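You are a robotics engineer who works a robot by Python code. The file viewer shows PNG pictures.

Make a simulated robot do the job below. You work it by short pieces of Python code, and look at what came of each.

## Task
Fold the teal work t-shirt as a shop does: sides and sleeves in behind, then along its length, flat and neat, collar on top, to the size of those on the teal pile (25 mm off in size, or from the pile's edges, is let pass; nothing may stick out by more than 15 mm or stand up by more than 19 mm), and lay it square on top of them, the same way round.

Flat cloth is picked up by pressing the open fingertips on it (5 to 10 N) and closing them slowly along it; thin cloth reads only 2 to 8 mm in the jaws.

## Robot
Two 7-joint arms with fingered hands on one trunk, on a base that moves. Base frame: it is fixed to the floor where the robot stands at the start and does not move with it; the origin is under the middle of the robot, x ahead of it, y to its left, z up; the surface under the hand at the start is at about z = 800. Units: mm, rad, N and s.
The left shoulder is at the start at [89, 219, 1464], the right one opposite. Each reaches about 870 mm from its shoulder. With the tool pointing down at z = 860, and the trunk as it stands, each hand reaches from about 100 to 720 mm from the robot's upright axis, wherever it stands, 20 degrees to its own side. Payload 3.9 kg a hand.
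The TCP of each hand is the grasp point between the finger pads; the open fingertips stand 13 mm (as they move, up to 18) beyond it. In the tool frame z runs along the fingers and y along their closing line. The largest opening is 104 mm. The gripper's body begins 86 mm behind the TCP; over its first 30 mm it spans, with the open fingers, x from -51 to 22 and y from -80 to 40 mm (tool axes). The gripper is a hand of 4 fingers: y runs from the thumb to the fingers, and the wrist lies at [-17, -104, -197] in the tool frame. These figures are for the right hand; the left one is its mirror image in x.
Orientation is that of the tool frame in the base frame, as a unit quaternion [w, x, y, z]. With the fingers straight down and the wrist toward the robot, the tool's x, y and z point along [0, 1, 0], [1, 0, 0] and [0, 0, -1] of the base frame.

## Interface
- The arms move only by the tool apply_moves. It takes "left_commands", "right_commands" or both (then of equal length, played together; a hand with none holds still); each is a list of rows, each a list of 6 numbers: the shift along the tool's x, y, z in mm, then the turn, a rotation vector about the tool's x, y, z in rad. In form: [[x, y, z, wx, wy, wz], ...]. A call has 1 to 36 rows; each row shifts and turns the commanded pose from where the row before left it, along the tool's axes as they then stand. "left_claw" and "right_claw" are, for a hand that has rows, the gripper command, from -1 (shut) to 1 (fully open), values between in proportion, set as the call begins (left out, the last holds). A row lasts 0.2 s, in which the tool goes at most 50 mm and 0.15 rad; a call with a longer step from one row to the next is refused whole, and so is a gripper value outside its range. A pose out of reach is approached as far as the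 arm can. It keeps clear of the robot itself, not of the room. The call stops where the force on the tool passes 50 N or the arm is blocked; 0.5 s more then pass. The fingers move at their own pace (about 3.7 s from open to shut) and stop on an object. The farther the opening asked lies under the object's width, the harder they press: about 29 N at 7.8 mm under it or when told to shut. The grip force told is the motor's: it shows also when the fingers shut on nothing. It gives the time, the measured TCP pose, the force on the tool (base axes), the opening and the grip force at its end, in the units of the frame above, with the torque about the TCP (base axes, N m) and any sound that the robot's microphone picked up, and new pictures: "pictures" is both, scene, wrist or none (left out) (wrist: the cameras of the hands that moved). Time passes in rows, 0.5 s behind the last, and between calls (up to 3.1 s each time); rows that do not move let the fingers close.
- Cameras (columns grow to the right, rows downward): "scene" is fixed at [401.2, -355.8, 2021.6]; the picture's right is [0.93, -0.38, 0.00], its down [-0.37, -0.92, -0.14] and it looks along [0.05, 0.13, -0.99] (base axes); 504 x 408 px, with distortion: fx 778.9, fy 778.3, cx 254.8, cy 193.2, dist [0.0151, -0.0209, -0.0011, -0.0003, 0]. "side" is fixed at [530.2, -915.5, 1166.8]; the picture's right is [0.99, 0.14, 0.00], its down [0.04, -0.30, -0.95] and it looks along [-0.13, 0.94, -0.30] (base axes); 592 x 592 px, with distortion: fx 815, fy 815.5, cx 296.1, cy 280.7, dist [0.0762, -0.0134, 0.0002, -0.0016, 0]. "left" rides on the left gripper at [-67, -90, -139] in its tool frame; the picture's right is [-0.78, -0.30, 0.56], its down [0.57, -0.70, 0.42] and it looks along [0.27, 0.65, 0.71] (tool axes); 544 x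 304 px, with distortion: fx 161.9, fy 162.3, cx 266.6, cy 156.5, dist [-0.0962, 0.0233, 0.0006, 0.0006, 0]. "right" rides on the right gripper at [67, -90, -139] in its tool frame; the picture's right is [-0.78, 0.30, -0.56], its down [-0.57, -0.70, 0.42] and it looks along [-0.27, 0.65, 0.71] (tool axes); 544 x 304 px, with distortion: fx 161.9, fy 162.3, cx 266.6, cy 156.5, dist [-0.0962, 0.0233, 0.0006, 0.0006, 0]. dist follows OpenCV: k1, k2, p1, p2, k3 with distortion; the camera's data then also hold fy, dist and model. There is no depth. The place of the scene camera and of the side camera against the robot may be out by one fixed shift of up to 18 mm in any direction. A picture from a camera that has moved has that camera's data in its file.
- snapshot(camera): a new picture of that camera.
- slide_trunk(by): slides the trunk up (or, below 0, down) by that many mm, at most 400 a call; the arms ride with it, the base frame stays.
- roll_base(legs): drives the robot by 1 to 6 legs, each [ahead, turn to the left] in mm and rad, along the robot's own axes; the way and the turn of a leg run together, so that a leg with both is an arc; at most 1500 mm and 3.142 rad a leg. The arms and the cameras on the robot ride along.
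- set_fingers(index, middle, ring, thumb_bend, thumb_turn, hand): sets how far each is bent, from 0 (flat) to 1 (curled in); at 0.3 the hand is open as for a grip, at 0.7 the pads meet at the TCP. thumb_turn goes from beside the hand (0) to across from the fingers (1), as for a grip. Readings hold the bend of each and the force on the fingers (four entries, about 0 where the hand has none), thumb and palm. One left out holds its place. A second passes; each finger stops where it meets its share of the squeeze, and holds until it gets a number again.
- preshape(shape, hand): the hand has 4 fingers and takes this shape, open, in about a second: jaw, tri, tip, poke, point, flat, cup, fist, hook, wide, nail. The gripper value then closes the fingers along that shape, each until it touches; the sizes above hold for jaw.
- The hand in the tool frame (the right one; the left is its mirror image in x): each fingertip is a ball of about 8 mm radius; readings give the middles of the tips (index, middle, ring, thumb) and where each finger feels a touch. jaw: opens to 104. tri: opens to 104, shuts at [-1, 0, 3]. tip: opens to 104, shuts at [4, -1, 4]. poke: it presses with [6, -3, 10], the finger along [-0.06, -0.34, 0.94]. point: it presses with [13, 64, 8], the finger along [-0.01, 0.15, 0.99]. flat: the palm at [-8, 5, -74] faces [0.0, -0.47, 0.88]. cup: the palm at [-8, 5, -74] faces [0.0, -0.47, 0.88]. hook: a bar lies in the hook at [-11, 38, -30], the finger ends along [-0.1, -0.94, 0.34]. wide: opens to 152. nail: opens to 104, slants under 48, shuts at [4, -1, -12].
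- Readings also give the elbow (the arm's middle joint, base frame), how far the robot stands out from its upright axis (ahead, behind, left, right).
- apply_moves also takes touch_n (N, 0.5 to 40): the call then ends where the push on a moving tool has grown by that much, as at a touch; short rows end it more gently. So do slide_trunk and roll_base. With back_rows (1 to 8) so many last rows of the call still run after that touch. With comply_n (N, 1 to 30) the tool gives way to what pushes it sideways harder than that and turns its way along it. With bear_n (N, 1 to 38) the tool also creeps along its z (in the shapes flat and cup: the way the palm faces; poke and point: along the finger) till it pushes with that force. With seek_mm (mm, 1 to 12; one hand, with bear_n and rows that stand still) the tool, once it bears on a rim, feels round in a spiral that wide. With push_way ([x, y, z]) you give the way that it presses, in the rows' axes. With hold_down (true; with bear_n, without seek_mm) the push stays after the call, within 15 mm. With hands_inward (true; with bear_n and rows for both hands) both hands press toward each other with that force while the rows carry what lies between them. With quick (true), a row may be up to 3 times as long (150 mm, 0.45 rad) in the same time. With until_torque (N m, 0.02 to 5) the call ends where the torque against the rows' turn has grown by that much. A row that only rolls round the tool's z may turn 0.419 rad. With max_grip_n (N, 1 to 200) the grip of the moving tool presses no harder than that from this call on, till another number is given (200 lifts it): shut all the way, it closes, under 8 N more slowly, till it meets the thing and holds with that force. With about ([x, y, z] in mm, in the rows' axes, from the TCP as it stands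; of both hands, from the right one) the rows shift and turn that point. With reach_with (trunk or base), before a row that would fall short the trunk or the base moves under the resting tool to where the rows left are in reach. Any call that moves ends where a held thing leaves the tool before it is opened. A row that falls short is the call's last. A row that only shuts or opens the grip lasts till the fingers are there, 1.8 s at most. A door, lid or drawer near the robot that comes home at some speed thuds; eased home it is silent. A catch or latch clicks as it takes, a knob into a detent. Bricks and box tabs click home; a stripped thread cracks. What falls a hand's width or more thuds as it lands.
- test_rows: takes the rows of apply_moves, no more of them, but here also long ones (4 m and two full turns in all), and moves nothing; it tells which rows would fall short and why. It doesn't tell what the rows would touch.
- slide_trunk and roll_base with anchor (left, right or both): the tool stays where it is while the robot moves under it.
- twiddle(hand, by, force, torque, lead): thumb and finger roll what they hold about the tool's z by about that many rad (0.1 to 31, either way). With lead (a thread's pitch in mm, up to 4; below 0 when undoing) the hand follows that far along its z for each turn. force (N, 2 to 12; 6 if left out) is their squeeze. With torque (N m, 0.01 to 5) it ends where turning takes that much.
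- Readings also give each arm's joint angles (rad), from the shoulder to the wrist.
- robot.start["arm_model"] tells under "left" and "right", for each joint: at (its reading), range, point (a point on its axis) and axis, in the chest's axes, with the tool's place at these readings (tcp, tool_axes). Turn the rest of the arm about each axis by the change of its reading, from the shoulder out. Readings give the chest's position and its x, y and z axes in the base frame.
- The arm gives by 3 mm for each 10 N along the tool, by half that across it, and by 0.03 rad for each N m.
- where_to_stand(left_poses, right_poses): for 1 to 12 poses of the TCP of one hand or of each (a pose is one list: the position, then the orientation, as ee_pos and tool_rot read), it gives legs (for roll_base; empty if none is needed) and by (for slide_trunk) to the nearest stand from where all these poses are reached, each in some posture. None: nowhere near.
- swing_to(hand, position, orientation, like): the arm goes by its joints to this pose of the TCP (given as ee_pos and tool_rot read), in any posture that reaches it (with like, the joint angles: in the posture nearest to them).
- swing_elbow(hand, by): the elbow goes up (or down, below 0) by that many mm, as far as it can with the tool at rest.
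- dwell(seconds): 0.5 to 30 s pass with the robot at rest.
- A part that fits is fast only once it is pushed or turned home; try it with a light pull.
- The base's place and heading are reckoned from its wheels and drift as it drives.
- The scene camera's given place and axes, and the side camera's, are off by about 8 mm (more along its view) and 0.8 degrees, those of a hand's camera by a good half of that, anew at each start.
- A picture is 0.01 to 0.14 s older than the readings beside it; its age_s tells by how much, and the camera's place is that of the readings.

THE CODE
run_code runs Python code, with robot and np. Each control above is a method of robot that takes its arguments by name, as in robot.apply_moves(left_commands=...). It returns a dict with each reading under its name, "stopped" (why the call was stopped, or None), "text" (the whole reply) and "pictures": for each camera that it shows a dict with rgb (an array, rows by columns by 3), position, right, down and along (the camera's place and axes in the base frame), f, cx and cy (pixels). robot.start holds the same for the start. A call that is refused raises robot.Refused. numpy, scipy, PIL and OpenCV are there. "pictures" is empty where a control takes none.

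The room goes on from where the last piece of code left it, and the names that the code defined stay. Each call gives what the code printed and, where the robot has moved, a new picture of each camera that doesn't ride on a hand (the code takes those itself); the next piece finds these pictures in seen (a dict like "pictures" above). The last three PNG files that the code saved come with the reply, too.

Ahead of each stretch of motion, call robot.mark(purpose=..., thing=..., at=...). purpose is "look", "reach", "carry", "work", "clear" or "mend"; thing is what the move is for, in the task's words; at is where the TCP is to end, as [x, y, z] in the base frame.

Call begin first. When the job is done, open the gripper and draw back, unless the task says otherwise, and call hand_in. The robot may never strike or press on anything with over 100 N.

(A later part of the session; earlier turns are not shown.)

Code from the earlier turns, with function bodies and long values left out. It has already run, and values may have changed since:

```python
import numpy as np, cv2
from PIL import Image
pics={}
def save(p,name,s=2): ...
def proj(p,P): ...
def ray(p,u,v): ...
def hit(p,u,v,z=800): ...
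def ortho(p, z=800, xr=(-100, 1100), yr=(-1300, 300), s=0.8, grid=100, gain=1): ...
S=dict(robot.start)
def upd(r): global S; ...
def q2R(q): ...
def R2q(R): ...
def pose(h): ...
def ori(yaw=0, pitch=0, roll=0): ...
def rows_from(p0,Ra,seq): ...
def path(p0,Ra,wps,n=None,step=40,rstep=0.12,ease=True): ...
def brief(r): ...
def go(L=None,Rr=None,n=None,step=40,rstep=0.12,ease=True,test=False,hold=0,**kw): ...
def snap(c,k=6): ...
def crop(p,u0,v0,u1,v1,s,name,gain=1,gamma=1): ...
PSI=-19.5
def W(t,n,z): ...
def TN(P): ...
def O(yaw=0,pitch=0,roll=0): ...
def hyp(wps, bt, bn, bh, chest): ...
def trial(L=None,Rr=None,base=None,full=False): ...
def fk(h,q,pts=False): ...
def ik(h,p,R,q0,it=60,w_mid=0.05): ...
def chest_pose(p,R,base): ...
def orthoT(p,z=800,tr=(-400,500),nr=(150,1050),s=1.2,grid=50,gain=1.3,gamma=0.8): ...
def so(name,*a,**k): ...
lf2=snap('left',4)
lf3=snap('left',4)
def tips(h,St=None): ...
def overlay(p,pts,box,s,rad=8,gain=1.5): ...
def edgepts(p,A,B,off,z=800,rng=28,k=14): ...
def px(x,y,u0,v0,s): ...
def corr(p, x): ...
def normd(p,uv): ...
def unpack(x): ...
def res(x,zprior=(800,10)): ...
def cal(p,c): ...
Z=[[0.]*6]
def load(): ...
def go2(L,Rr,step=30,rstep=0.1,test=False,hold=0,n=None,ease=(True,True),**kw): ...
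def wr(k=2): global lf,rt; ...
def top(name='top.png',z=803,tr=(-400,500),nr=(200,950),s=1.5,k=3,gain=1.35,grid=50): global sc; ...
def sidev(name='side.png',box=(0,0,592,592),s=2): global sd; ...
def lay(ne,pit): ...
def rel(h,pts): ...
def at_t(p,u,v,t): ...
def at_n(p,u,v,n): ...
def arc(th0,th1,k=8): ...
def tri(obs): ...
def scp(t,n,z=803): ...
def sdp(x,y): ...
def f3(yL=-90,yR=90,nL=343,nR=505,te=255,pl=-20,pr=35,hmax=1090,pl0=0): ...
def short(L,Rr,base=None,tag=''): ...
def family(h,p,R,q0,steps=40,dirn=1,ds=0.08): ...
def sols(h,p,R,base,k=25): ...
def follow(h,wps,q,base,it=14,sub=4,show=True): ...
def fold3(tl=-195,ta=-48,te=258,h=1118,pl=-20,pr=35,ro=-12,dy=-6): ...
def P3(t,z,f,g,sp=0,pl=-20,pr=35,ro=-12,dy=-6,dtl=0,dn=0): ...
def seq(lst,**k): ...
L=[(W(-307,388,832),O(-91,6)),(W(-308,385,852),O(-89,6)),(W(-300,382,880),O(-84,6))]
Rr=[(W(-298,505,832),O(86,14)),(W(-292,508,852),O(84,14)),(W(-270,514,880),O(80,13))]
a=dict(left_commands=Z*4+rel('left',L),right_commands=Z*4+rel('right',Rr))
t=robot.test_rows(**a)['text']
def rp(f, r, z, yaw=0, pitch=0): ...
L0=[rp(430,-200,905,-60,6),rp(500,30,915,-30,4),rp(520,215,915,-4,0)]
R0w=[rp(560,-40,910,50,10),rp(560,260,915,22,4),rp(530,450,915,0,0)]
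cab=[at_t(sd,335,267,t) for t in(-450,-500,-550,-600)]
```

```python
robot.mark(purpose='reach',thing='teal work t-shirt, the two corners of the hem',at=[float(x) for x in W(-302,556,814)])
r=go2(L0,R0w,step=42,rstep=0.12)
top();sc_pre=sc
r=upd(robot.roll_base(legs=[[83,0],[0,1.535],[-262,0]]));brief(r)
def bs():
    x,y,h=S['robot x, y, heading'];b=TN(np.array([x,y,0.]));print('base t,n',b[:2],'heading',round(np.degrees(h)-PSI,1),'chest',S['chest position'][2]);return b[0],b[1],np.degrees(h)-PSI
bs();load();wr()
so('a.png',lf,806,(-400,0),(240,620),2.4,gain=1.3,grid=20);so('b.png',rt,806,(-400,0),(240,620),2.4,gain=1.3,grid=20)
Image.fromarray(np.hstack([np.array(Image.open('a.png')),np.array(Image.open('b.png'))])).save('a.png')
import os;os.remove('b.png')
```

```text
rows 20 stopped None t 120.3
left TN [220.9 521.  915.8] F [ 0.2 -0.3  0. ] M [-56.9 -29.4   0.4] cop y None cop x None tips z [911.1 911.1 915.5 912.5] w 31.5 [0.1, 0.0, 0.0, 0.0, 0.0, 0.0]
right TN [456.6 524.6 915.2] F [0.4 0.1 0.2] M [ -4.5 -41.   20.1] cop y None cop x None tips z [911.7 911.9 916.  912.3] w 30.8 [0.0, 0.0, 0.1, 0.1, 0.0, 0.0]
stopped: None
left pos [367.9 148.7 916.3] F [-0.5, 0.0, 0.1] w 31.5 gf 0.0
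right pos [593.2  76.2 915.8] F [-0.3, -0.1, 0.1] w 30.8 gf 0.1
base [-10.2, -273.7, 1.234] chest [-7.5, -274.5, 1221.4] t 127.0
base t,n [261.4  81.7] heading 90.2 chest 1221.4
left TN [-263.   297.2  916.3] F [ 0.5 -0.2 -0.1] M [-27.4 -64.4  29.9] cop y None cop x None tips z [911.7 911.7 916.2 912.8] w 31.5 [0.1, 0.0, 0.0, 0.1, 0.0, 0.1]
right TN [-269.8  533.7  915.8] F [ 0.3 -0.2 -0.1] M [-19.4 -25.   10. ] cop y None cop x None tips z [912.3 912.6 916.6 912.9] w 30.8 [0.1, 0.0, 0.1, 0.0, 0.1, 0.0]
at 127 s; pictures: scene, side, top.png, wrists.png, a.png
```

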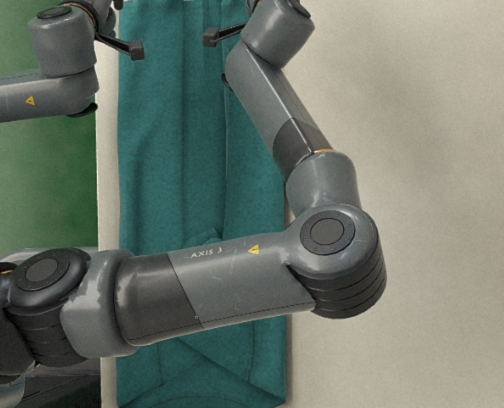

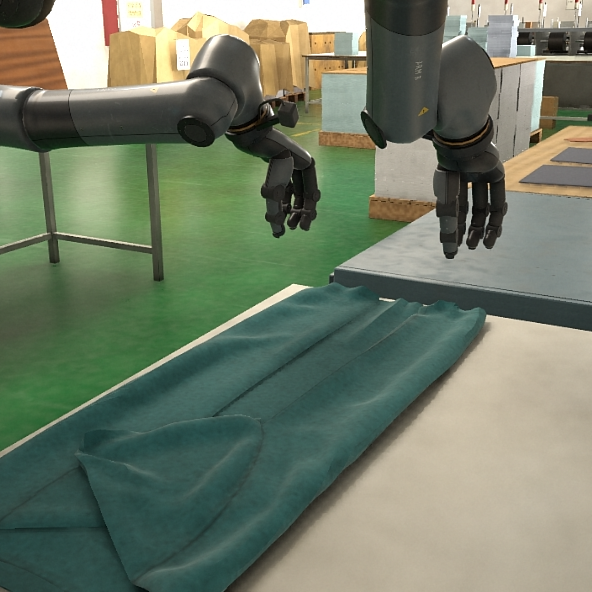

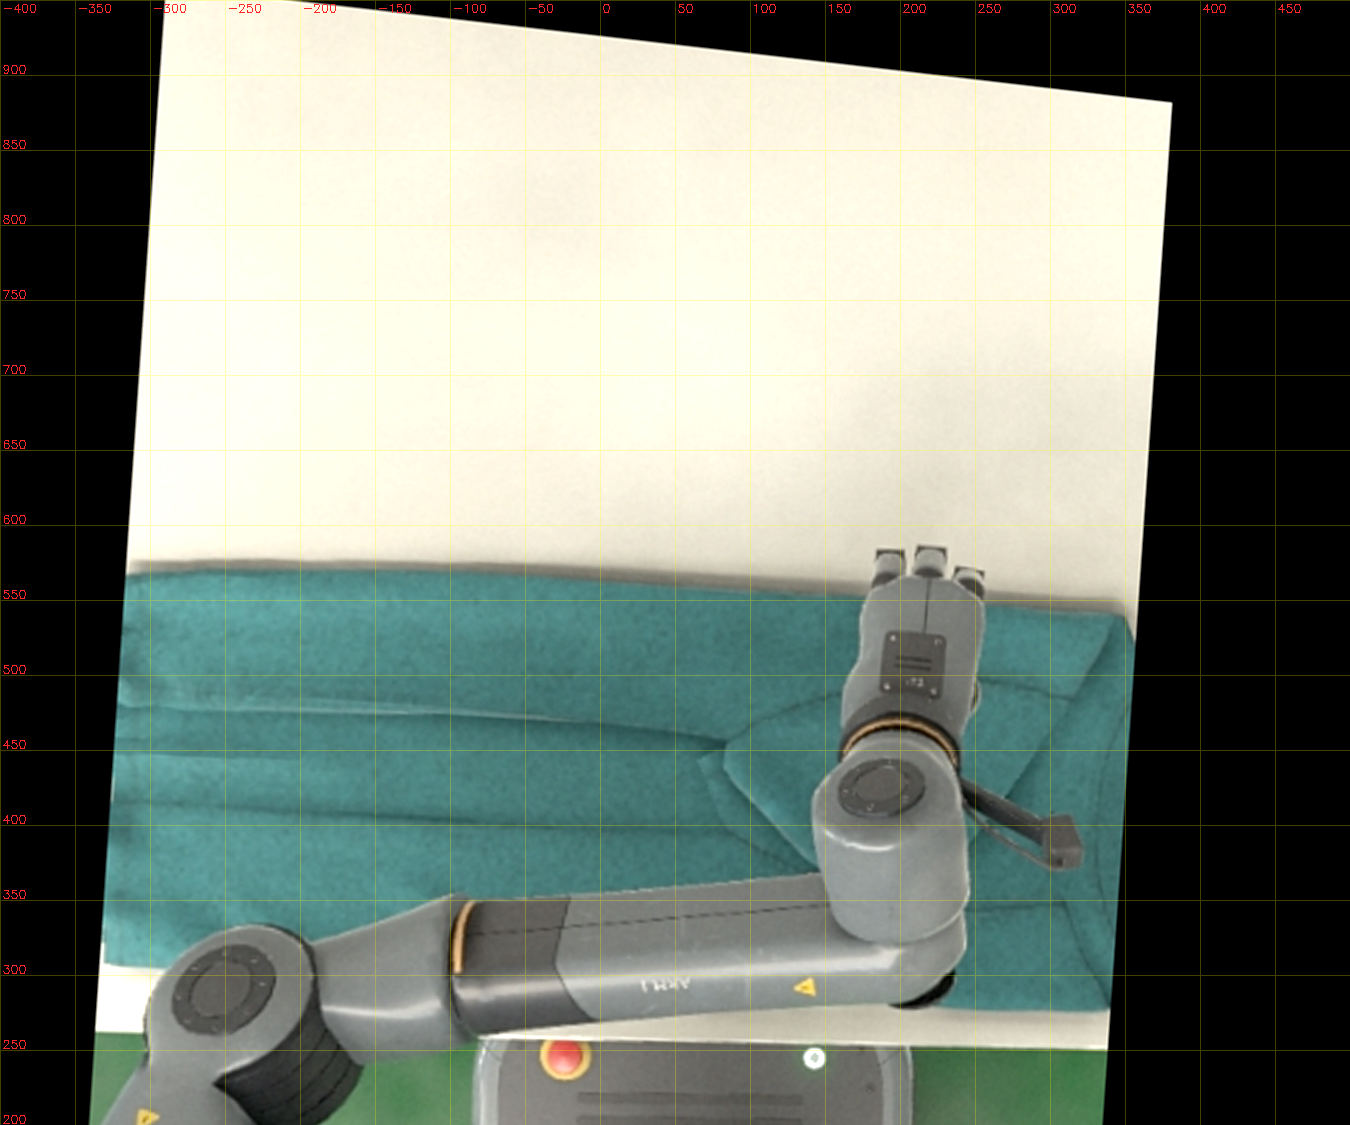

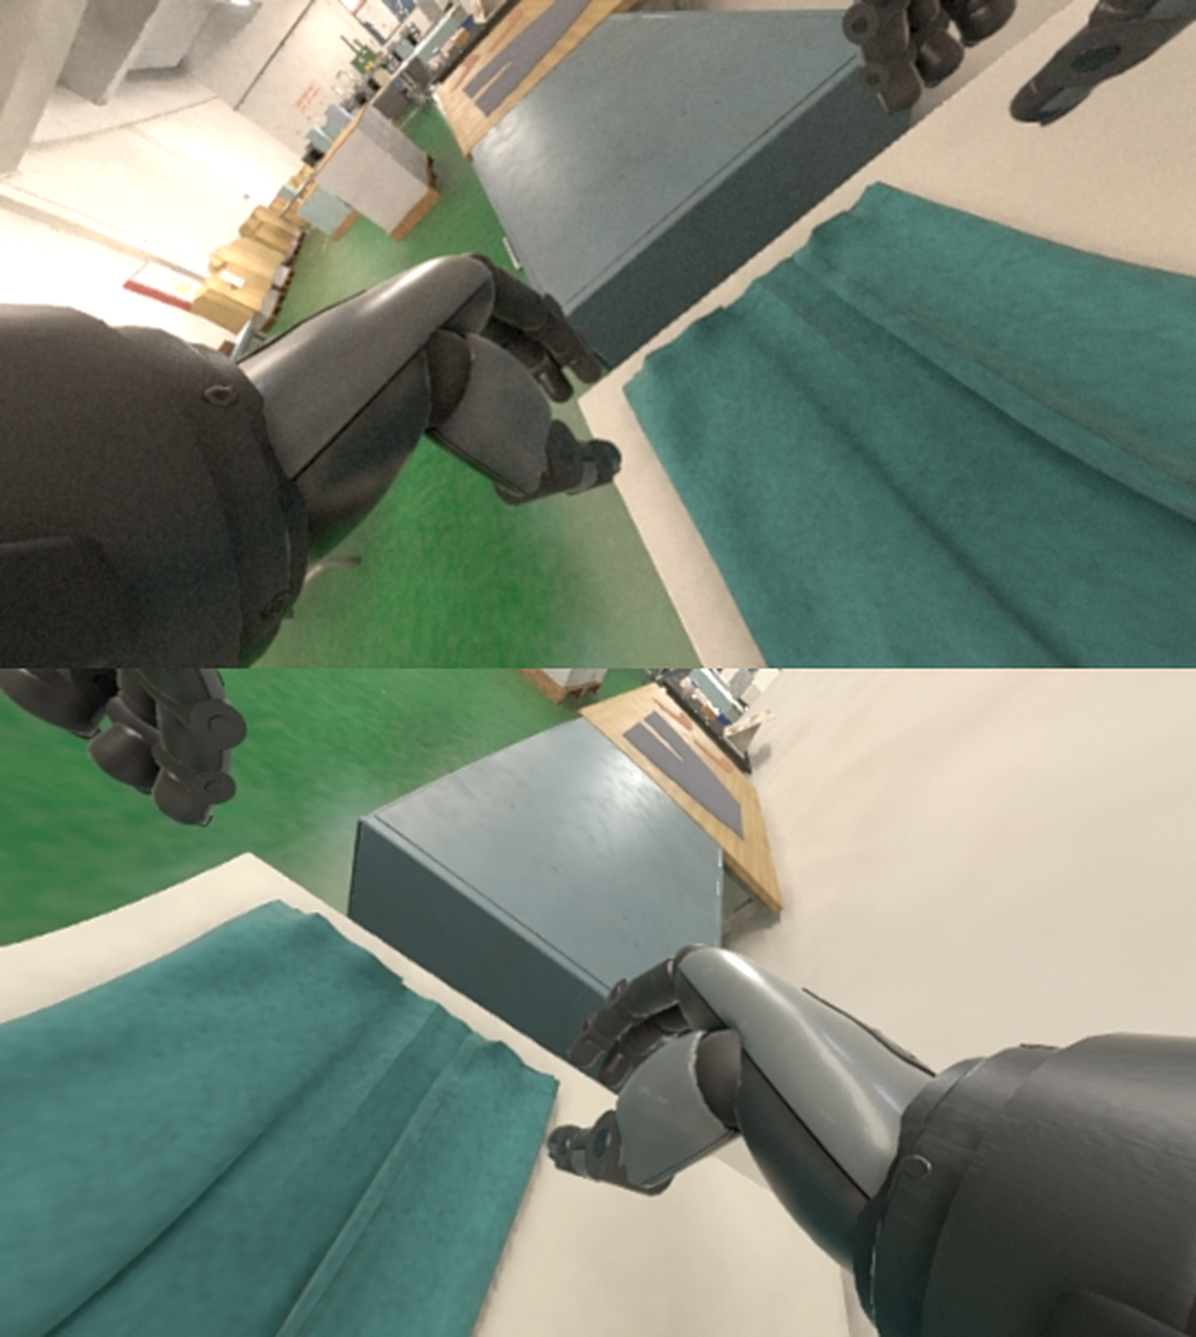

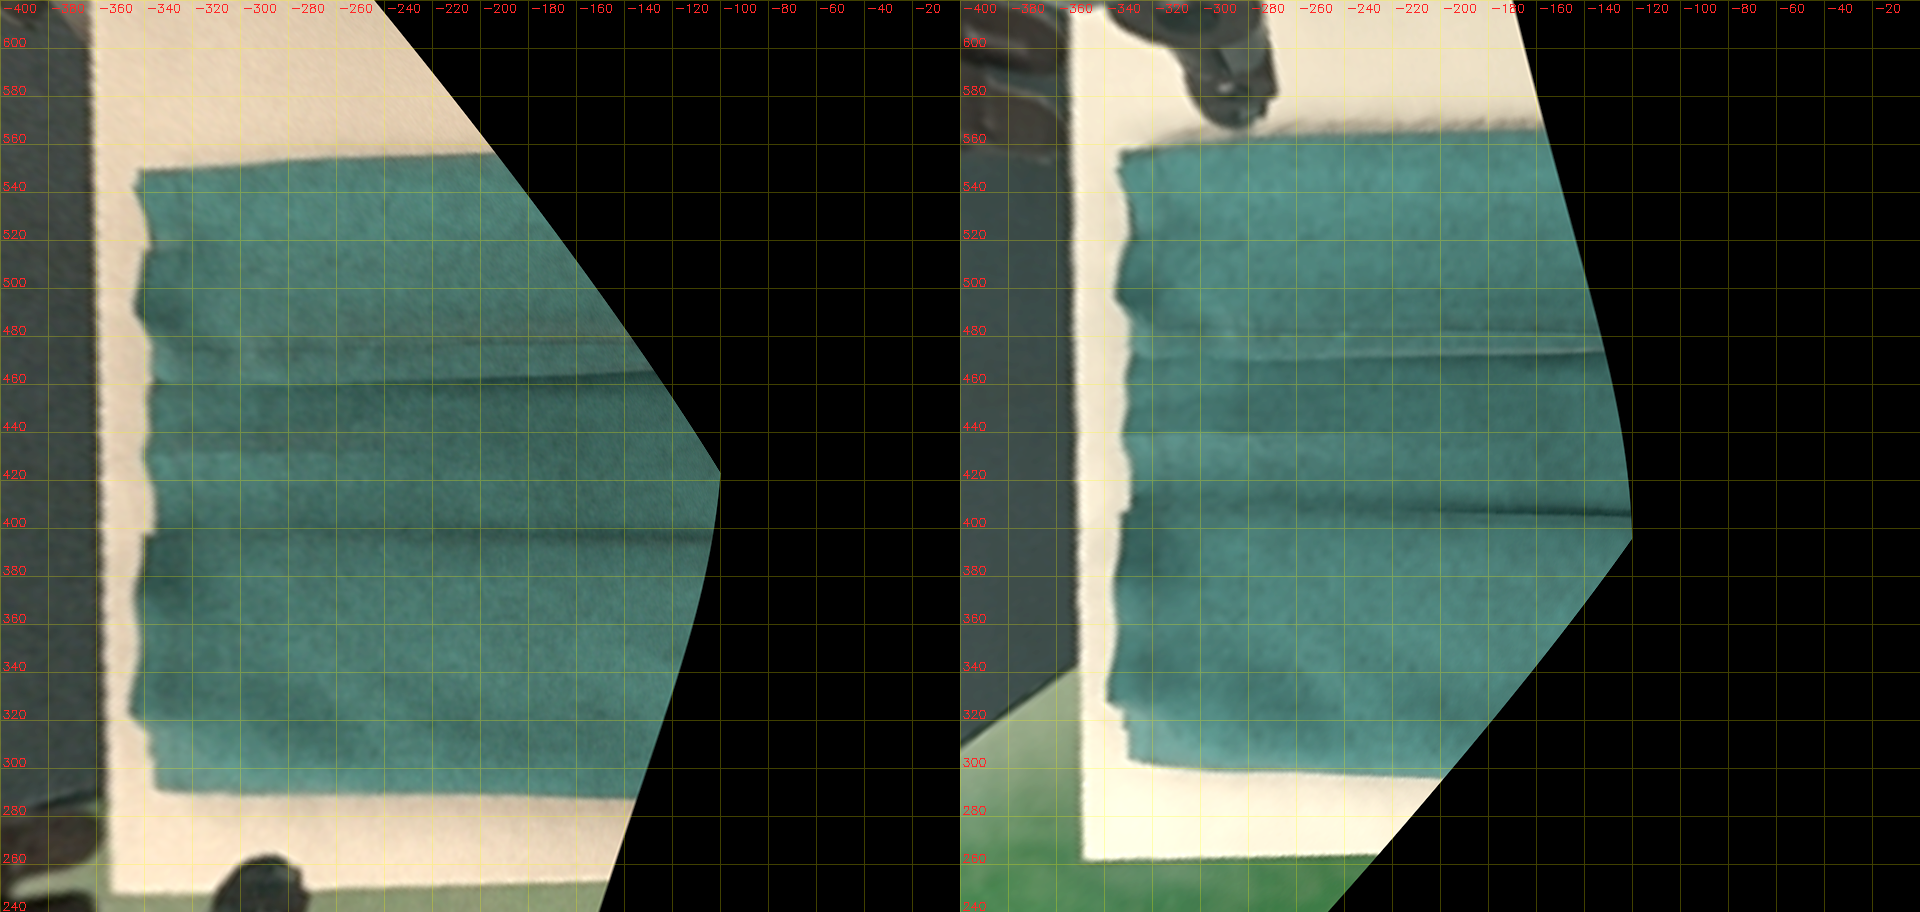

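```python
import inspect
print(pose('left'), pose('right'))
print(bs())
wr(); top()
```

```text
(array([367.9, 148.7, 916.3]), Rotation.from_matrix(array([[-0.9,  0.4,  0. ],
                            [ 0.4,  0.9,  0. ],
                            [-0. ,  0. , -1. ]]))) (array([593.2,  76.2, 915.8]), Rotation.from_matrix(array([[-0.9,  0.3, -0. ],
                            [ 0.3,  0.9,  0. ],
                            [ 0. , -0. , -1. ]])))
base t,n [261.4  81.7] heading 90.2 chest 1221.4
(np.float64(261.40580607611366), np.float64(81.74799416314288), np.float64(90.20299191914359))
at 127 s; pictures: wrists.png, top.png
```

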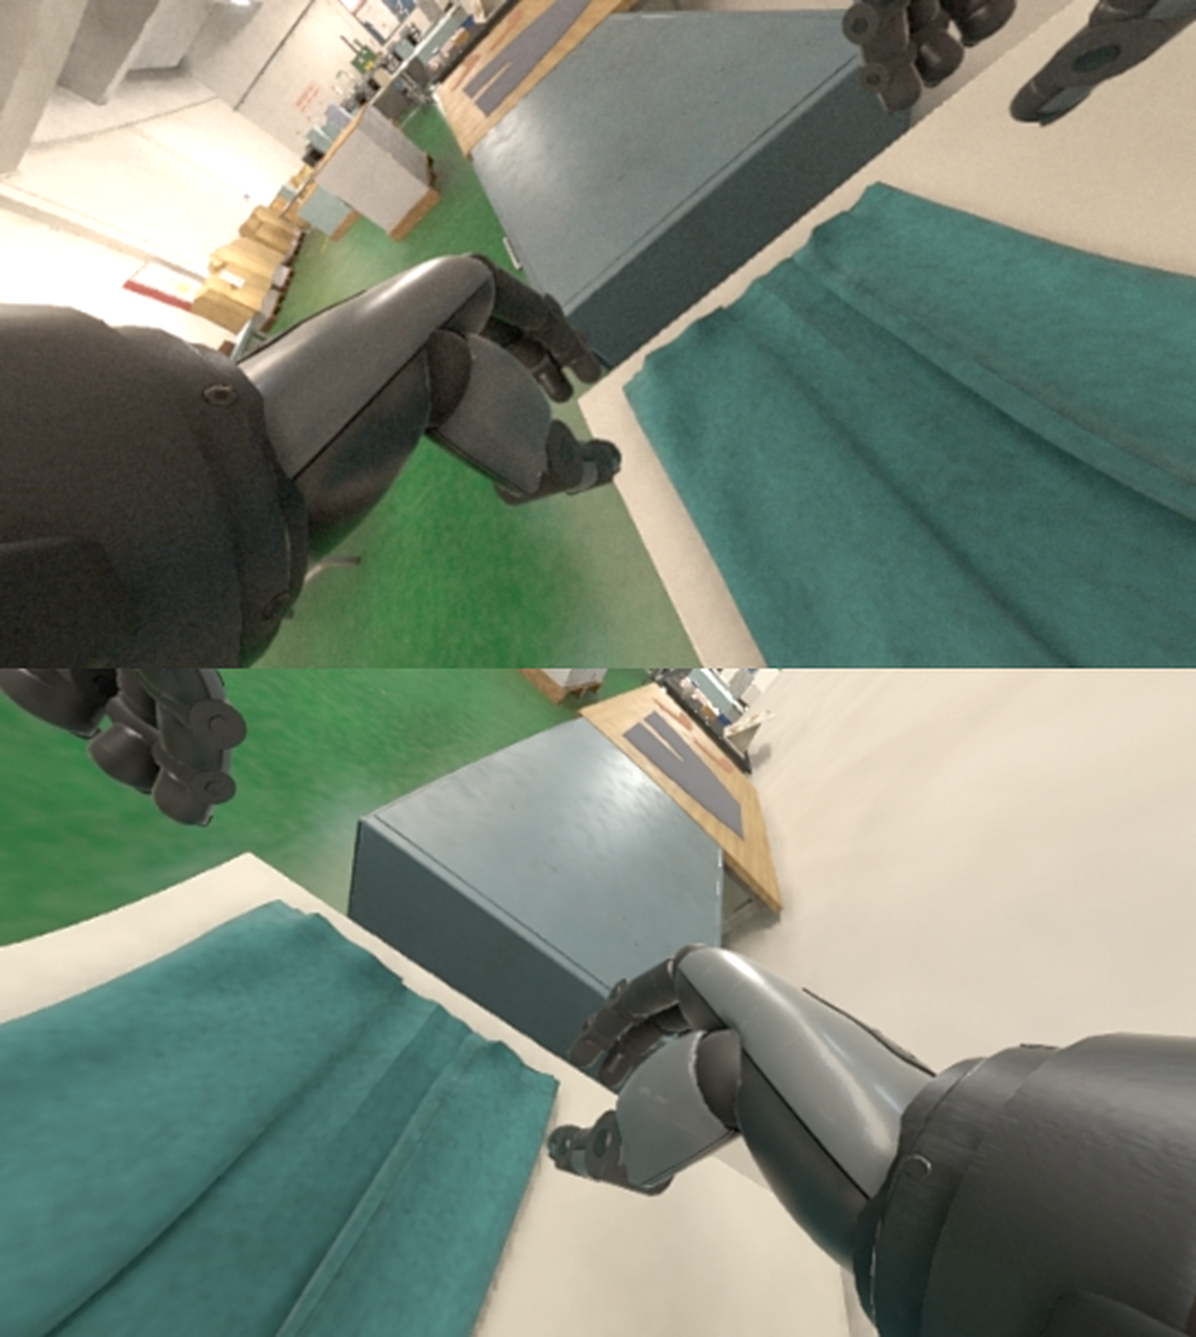

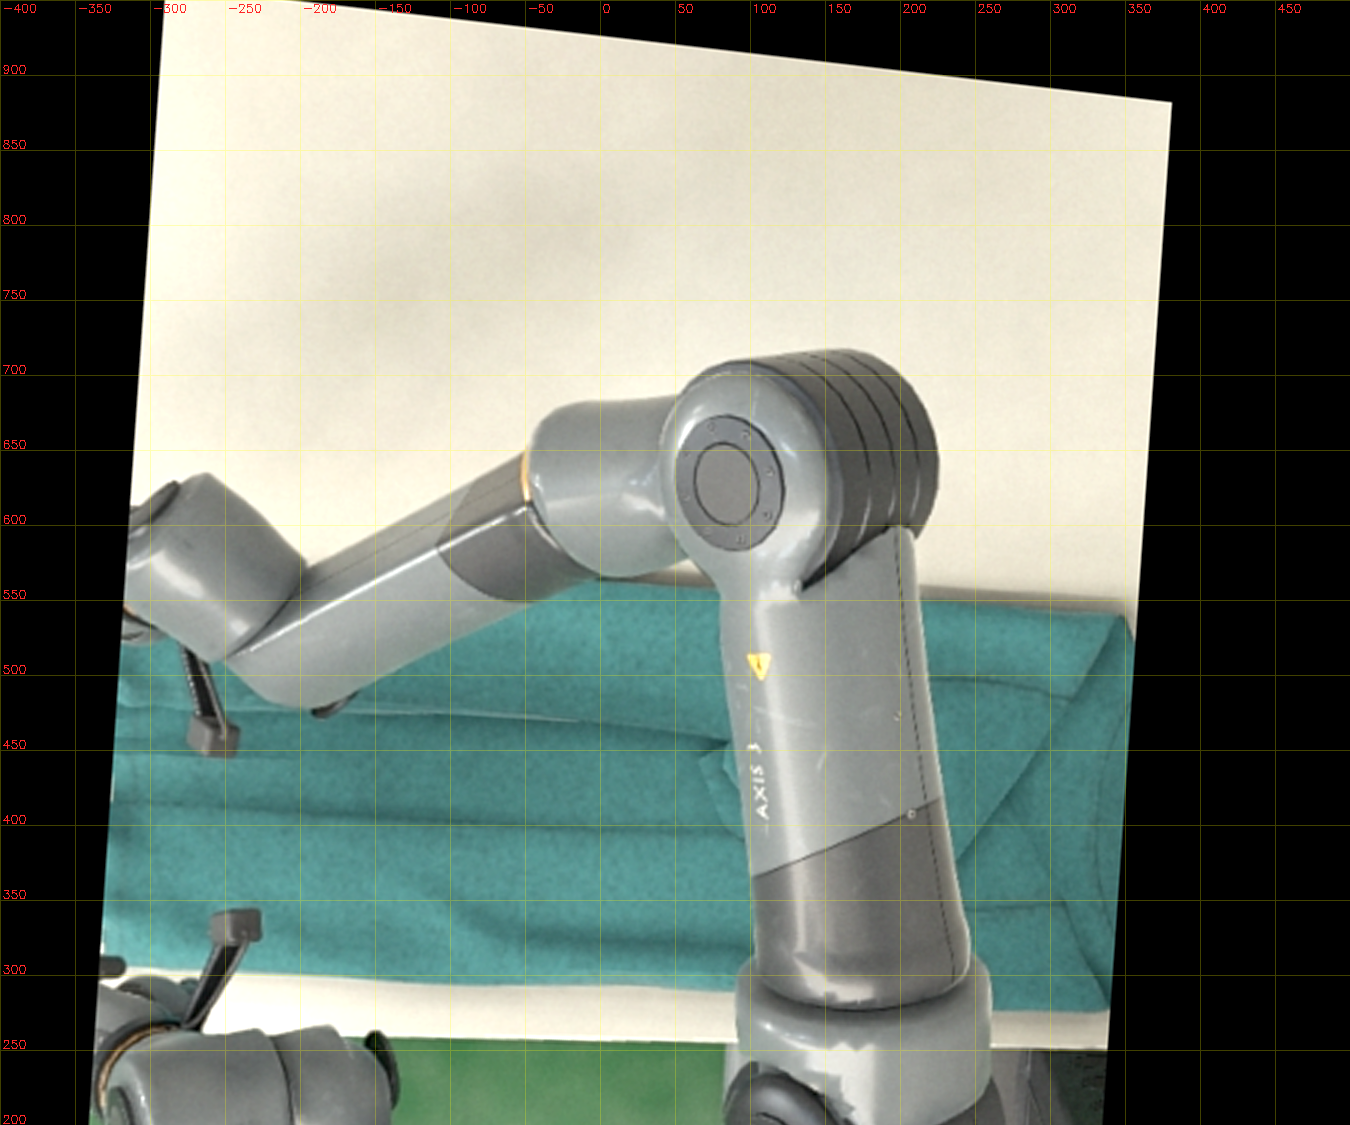

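```python
a=orthoT(lf,806,(-380,-180),(230,430),3.5,grid=20);b=orthoT(rt,806,(-380,-180),(420,620),3.5,grid=20)
Image.fromarray(np.hstack([a,b])).save('o.png')
for h in('left','right'):
    print(h,[TN(x) for x in tips(h)])
print(S['left_width'],S['right_width'])
```

```text
left [array([-285. ,  308.2,  911.7]), array([-287.3,  287.3,  911.7]), array([-289. ,  266.9,  916.2]), array([-238.4,  295.7,  912.8])]
right [array([-292.2,  524.1,  912.3]), array([-293. ,  545.2,  912.6]), array([-293.4,  565.9,  916.6]), array([-246.5,  534.1,  912.9])]
31.5 30.8
at 127 s; pictures: o.png
```

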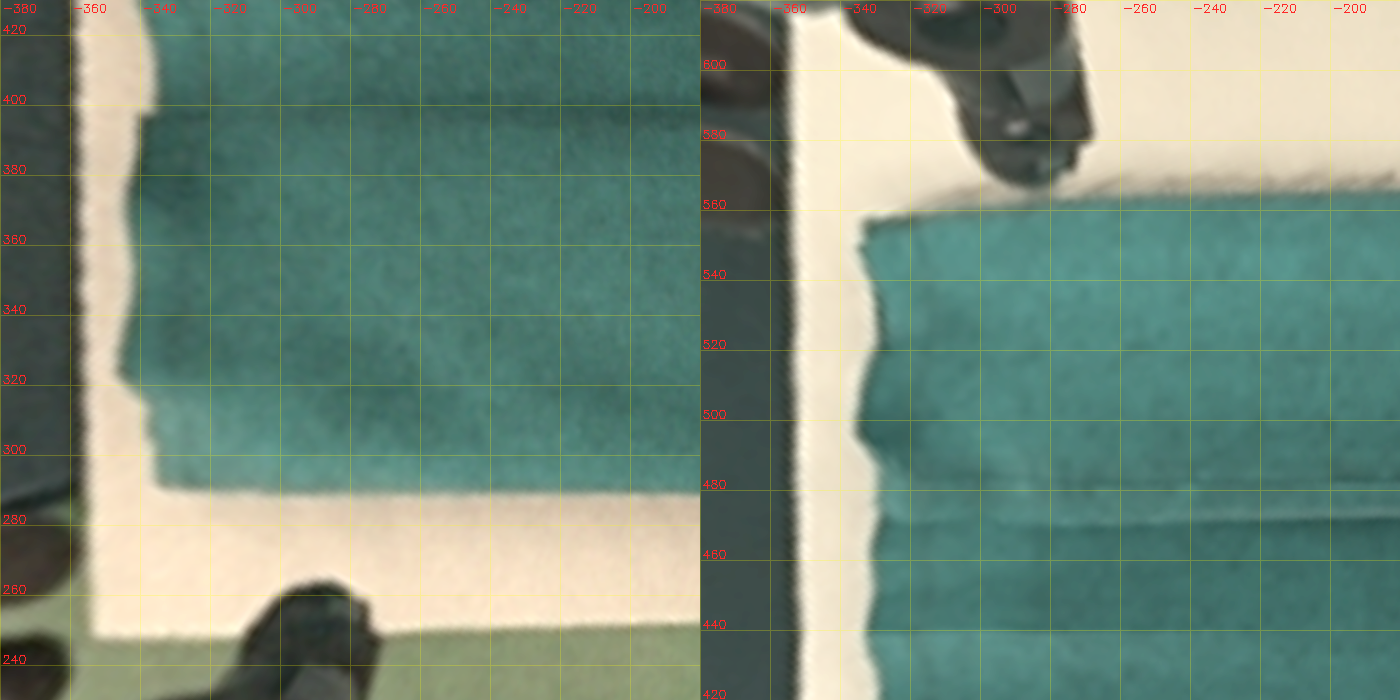

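```python
robot.mark(purpose='reach',thing='hem corners of the teal t-shirt',at=list(W(-320,297,826)))
L=[(W(-312,297,858),O(90,-2)),(W(-320,297,826),O(90,-3))]
Rr=[(W(-310,552,858),O(90,-2)),(W(-318,555,823),O(90,-3))]
r=go2(L,Rr,step=25,test=True)
if 'every row' in r['text']:
    r=go2(L,Rr,step=25)
    wr();sidev('side.png',(0,200,300,500),4)
```

```text
7 every row is in reach
rows 7 stopped None t 129.0
left TN [-320.8  296.9  825.4] F [ 0.4 -0.3  0. ] M [-42.3 -58.6  13.2] cop y None cop x None tips z [819.5 819.5 824.  823.4] w 31.5 [0.1, 0.1, 0.1, 0.1, 0.0, 0.1]
right TN [-318.9  554.8  822.1] F [ 0.2 -0.3  0. ] M [-32.2 -30.4  11.6] cop y None cop x None tips z [817.4 817.6 821.6 820.5] w 30.8 [0.1, 0.0, 0.0, 0.0, 0.1, 0.1]
at 129 s; pictures: scene, side, wrists.png, side.png
```

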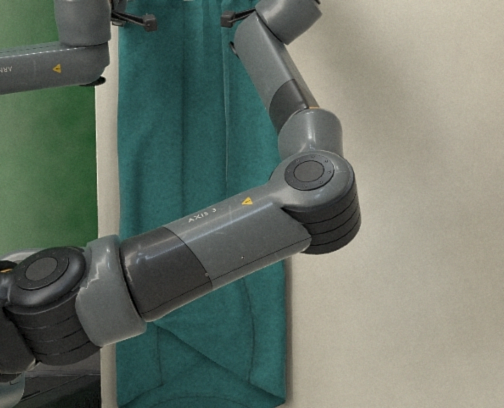

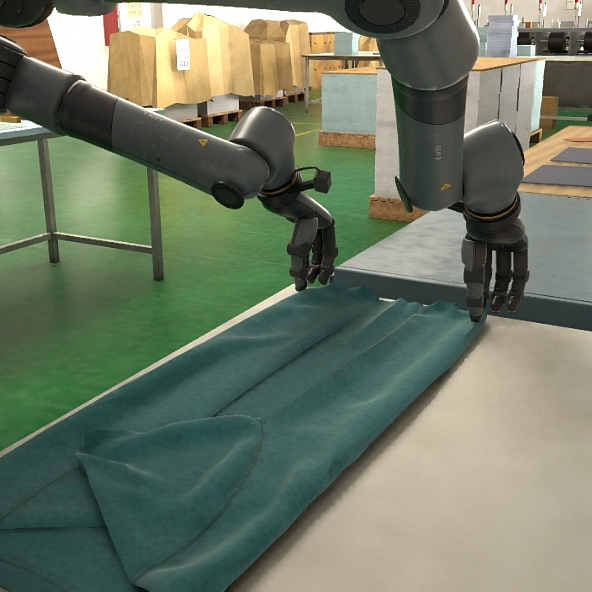

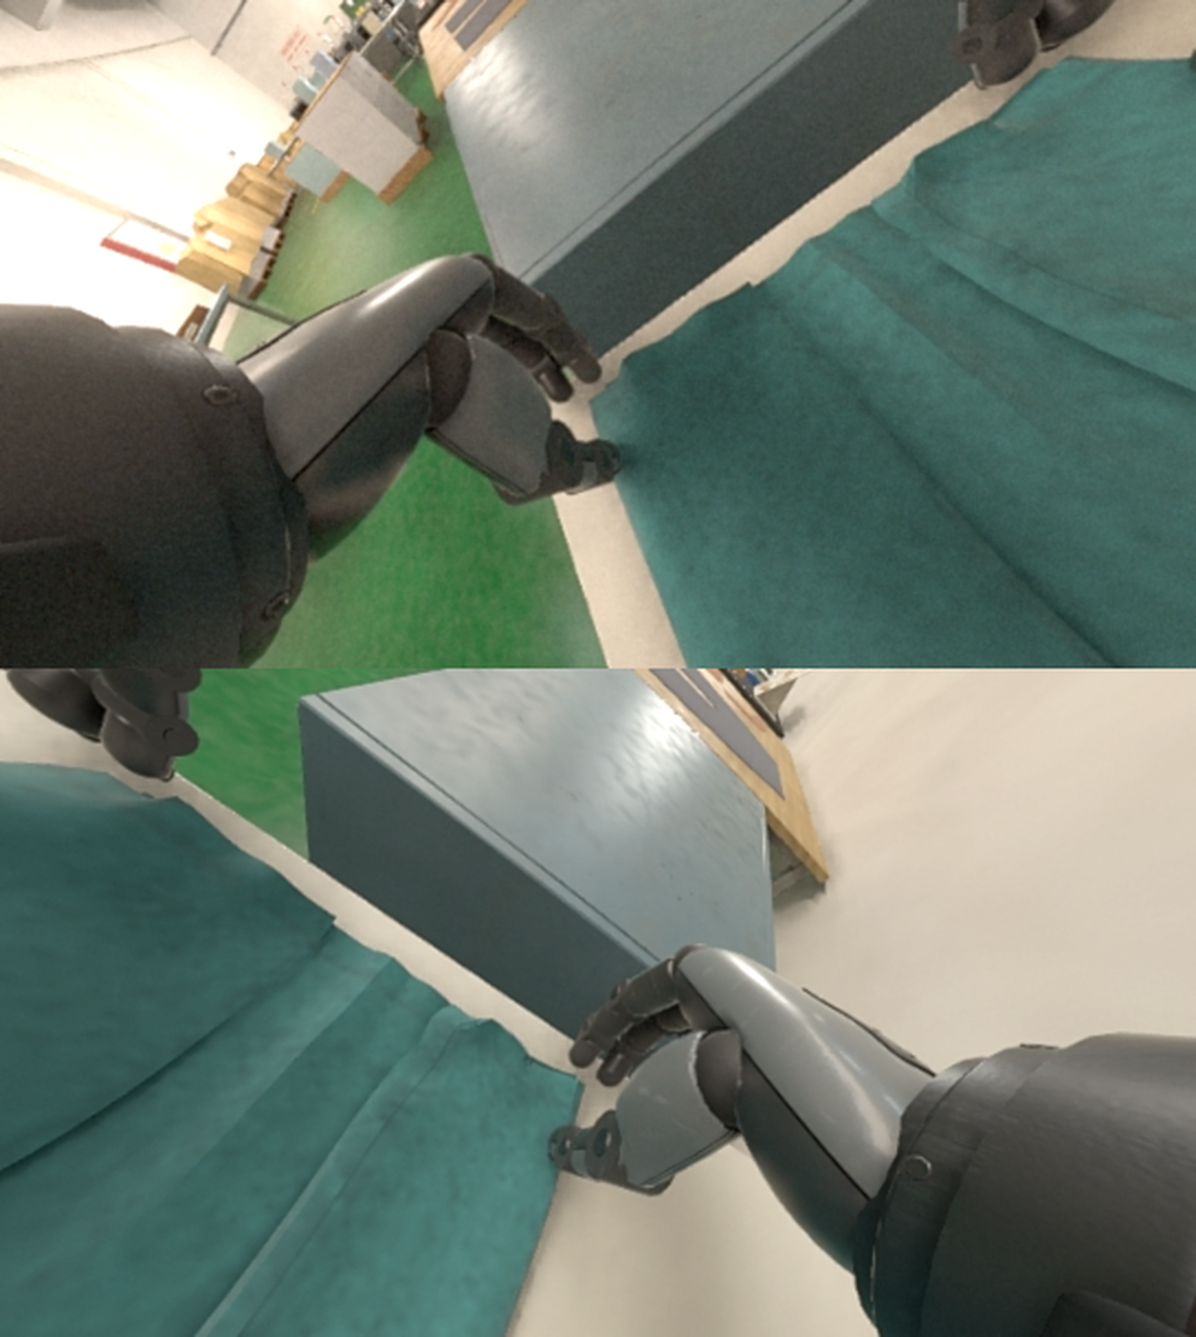

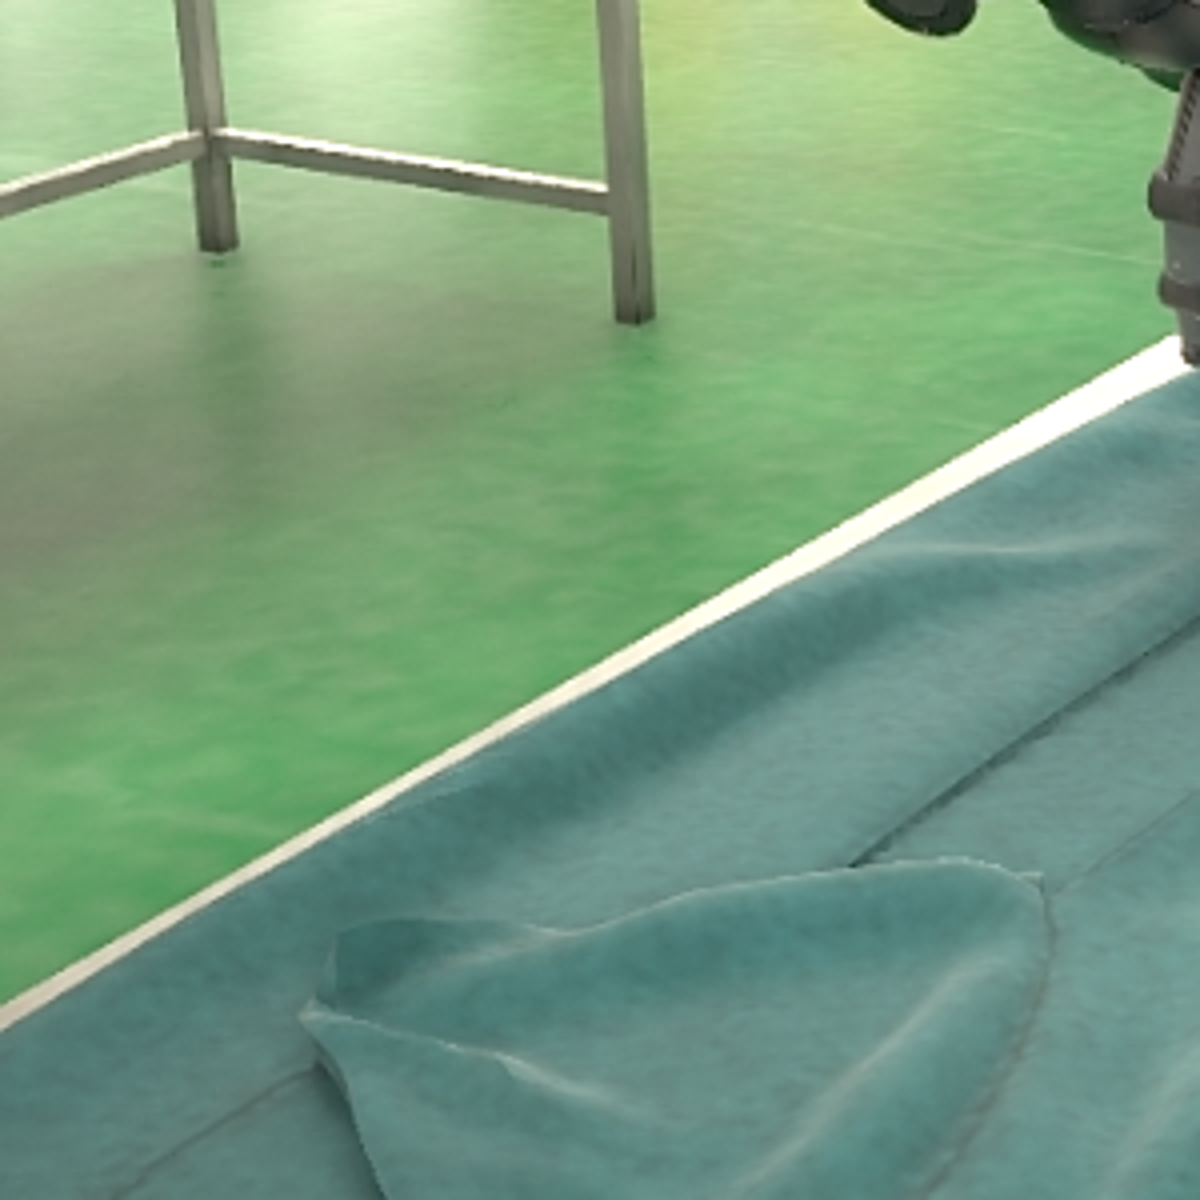

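```python
def marks(p,h,z,tr,nr,s,grid=10):
    im=orthoT(p,z,tr,nr,s,grid=grid)
    for k,x in enumerate(tips(h)):
        t,n,_=TN(x);cv2.circle(im,(int((t-tr[0])*s),int((nr[1]-n)*s)),int(8*s),(255,0,0) if k==3 else (0,0,255),1)
    return im
a=marks(lf,'left',806,(-365,-245),(240,360),6);b=marks(rt,'right',803,(-365,-245),(490,610),6)
Image.fromarray(np.hstack([a,b])).save('o.png')
sidev('side.png',(270,220,550,360),5)
```

```text
at 129 s; pictures: o.png, side.png
```

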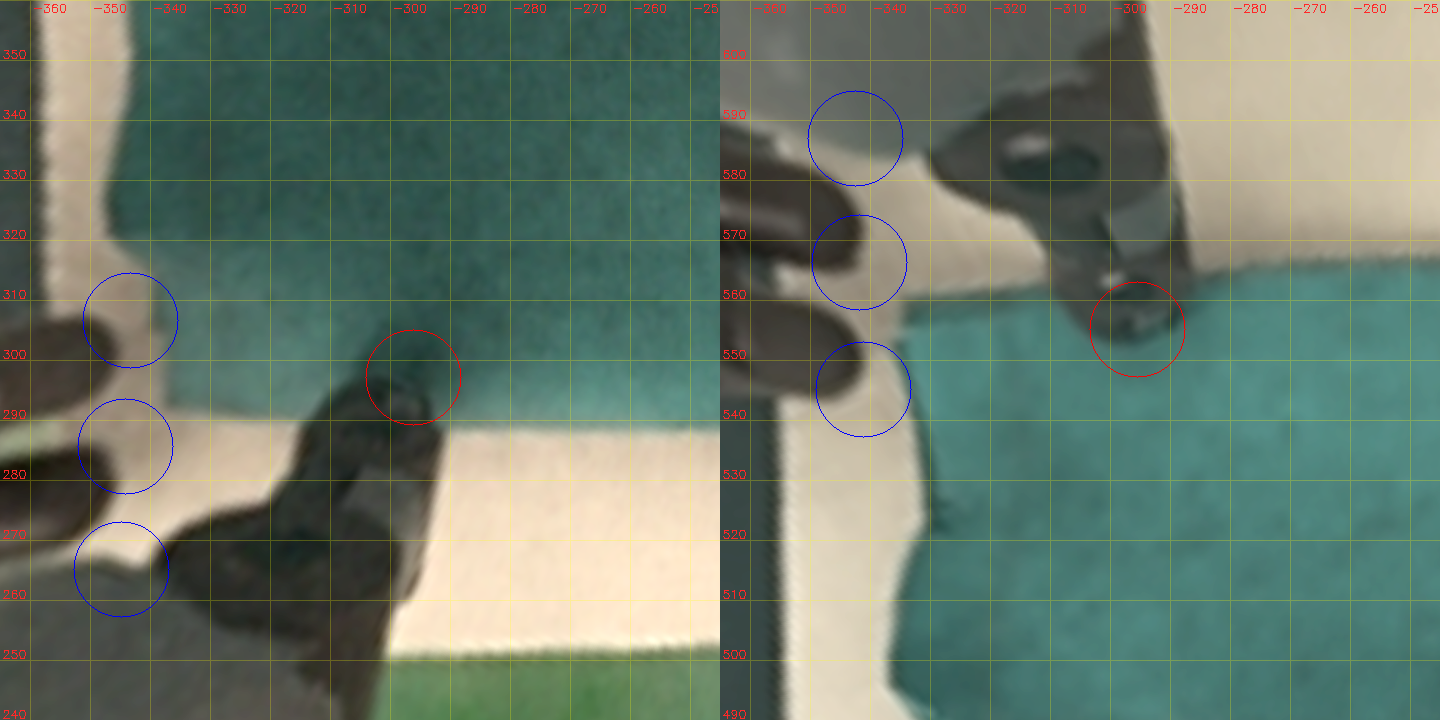

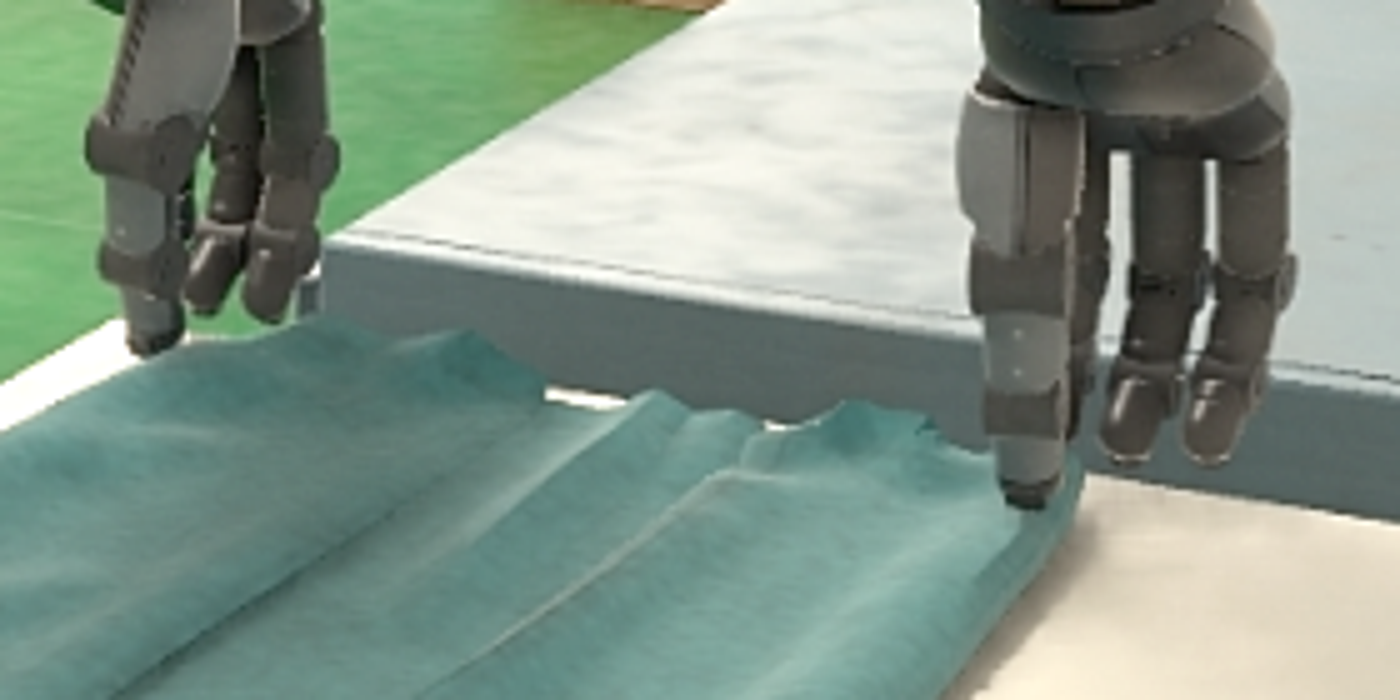

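```python
robot.mark(purpose='reach',thing='hem corners of the teal t-shirt',at=list(W(-320,297,814)))
r=upd(robot.apply_moves(left_commands=[[0,0,3,0,0,0]]*2+Z*7,right_commands=[[0,0,3,0,0,0]]*2+Z*7,bear_n=7));print(r['stopped']);load()
ok=all(abs(S[h+'_contact_force'][2])>4 for h in('left','right'))
if ok:
    r=upd(robot.apply_moves(left_commands=Z*9,right_commands=Z*9,left_claw=-1,right_claw=-1,bear_n=7));print(r['stopped']);load()
wr();sidev('side.png',(270,220,550,360),5)
```

```text
None
left TN [-320.6  296.5  813.7] F [-0.2  0.6 -7.6] M [-145.  -137.9   36.9] cop y 19.0 cop x -18.1 tips z [808.  808.  812.4 811.4] w 31.8 [5.4, 0.4, 0.0, 0.0, 0.0, 0.1]
right TN [-318.4  554.2  811.6] F [-0.1 -0.4 -8. ] M [144.8 -40.5   2. ] cop y -18.1 cop x -5.1 tips z [807.  807.6 811.4 810.3] w 23.0 [0.0, 0.0, 0.1, 0.0, 0.0, 0.0]
None
left TN [-319.1  297.5  814. ] F [ 0.6 -0.9 -7.2] M [ 58.6 -73.3  13.8] cop y -8.2 cop x -10.2 tips z [808.9 809.1 813.5 810.4] w 0.0 [0.0, 0.0, 0.1, 0.1, 0.0, 0.0]
right TN [-318.2  554.4  811.3] F [ 1.  -0.3 -7.8] M [-65.4  55.3   7.6] cop y 8.4 cop x 7.1 tips z [806.9 809.2 811.2 811.6] w 1.5 [5.8, 0.0, 0.1, 0.0, 0.0, 0.0]
at 136 s; pictures: scene, side, wrists.png, side.png
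```

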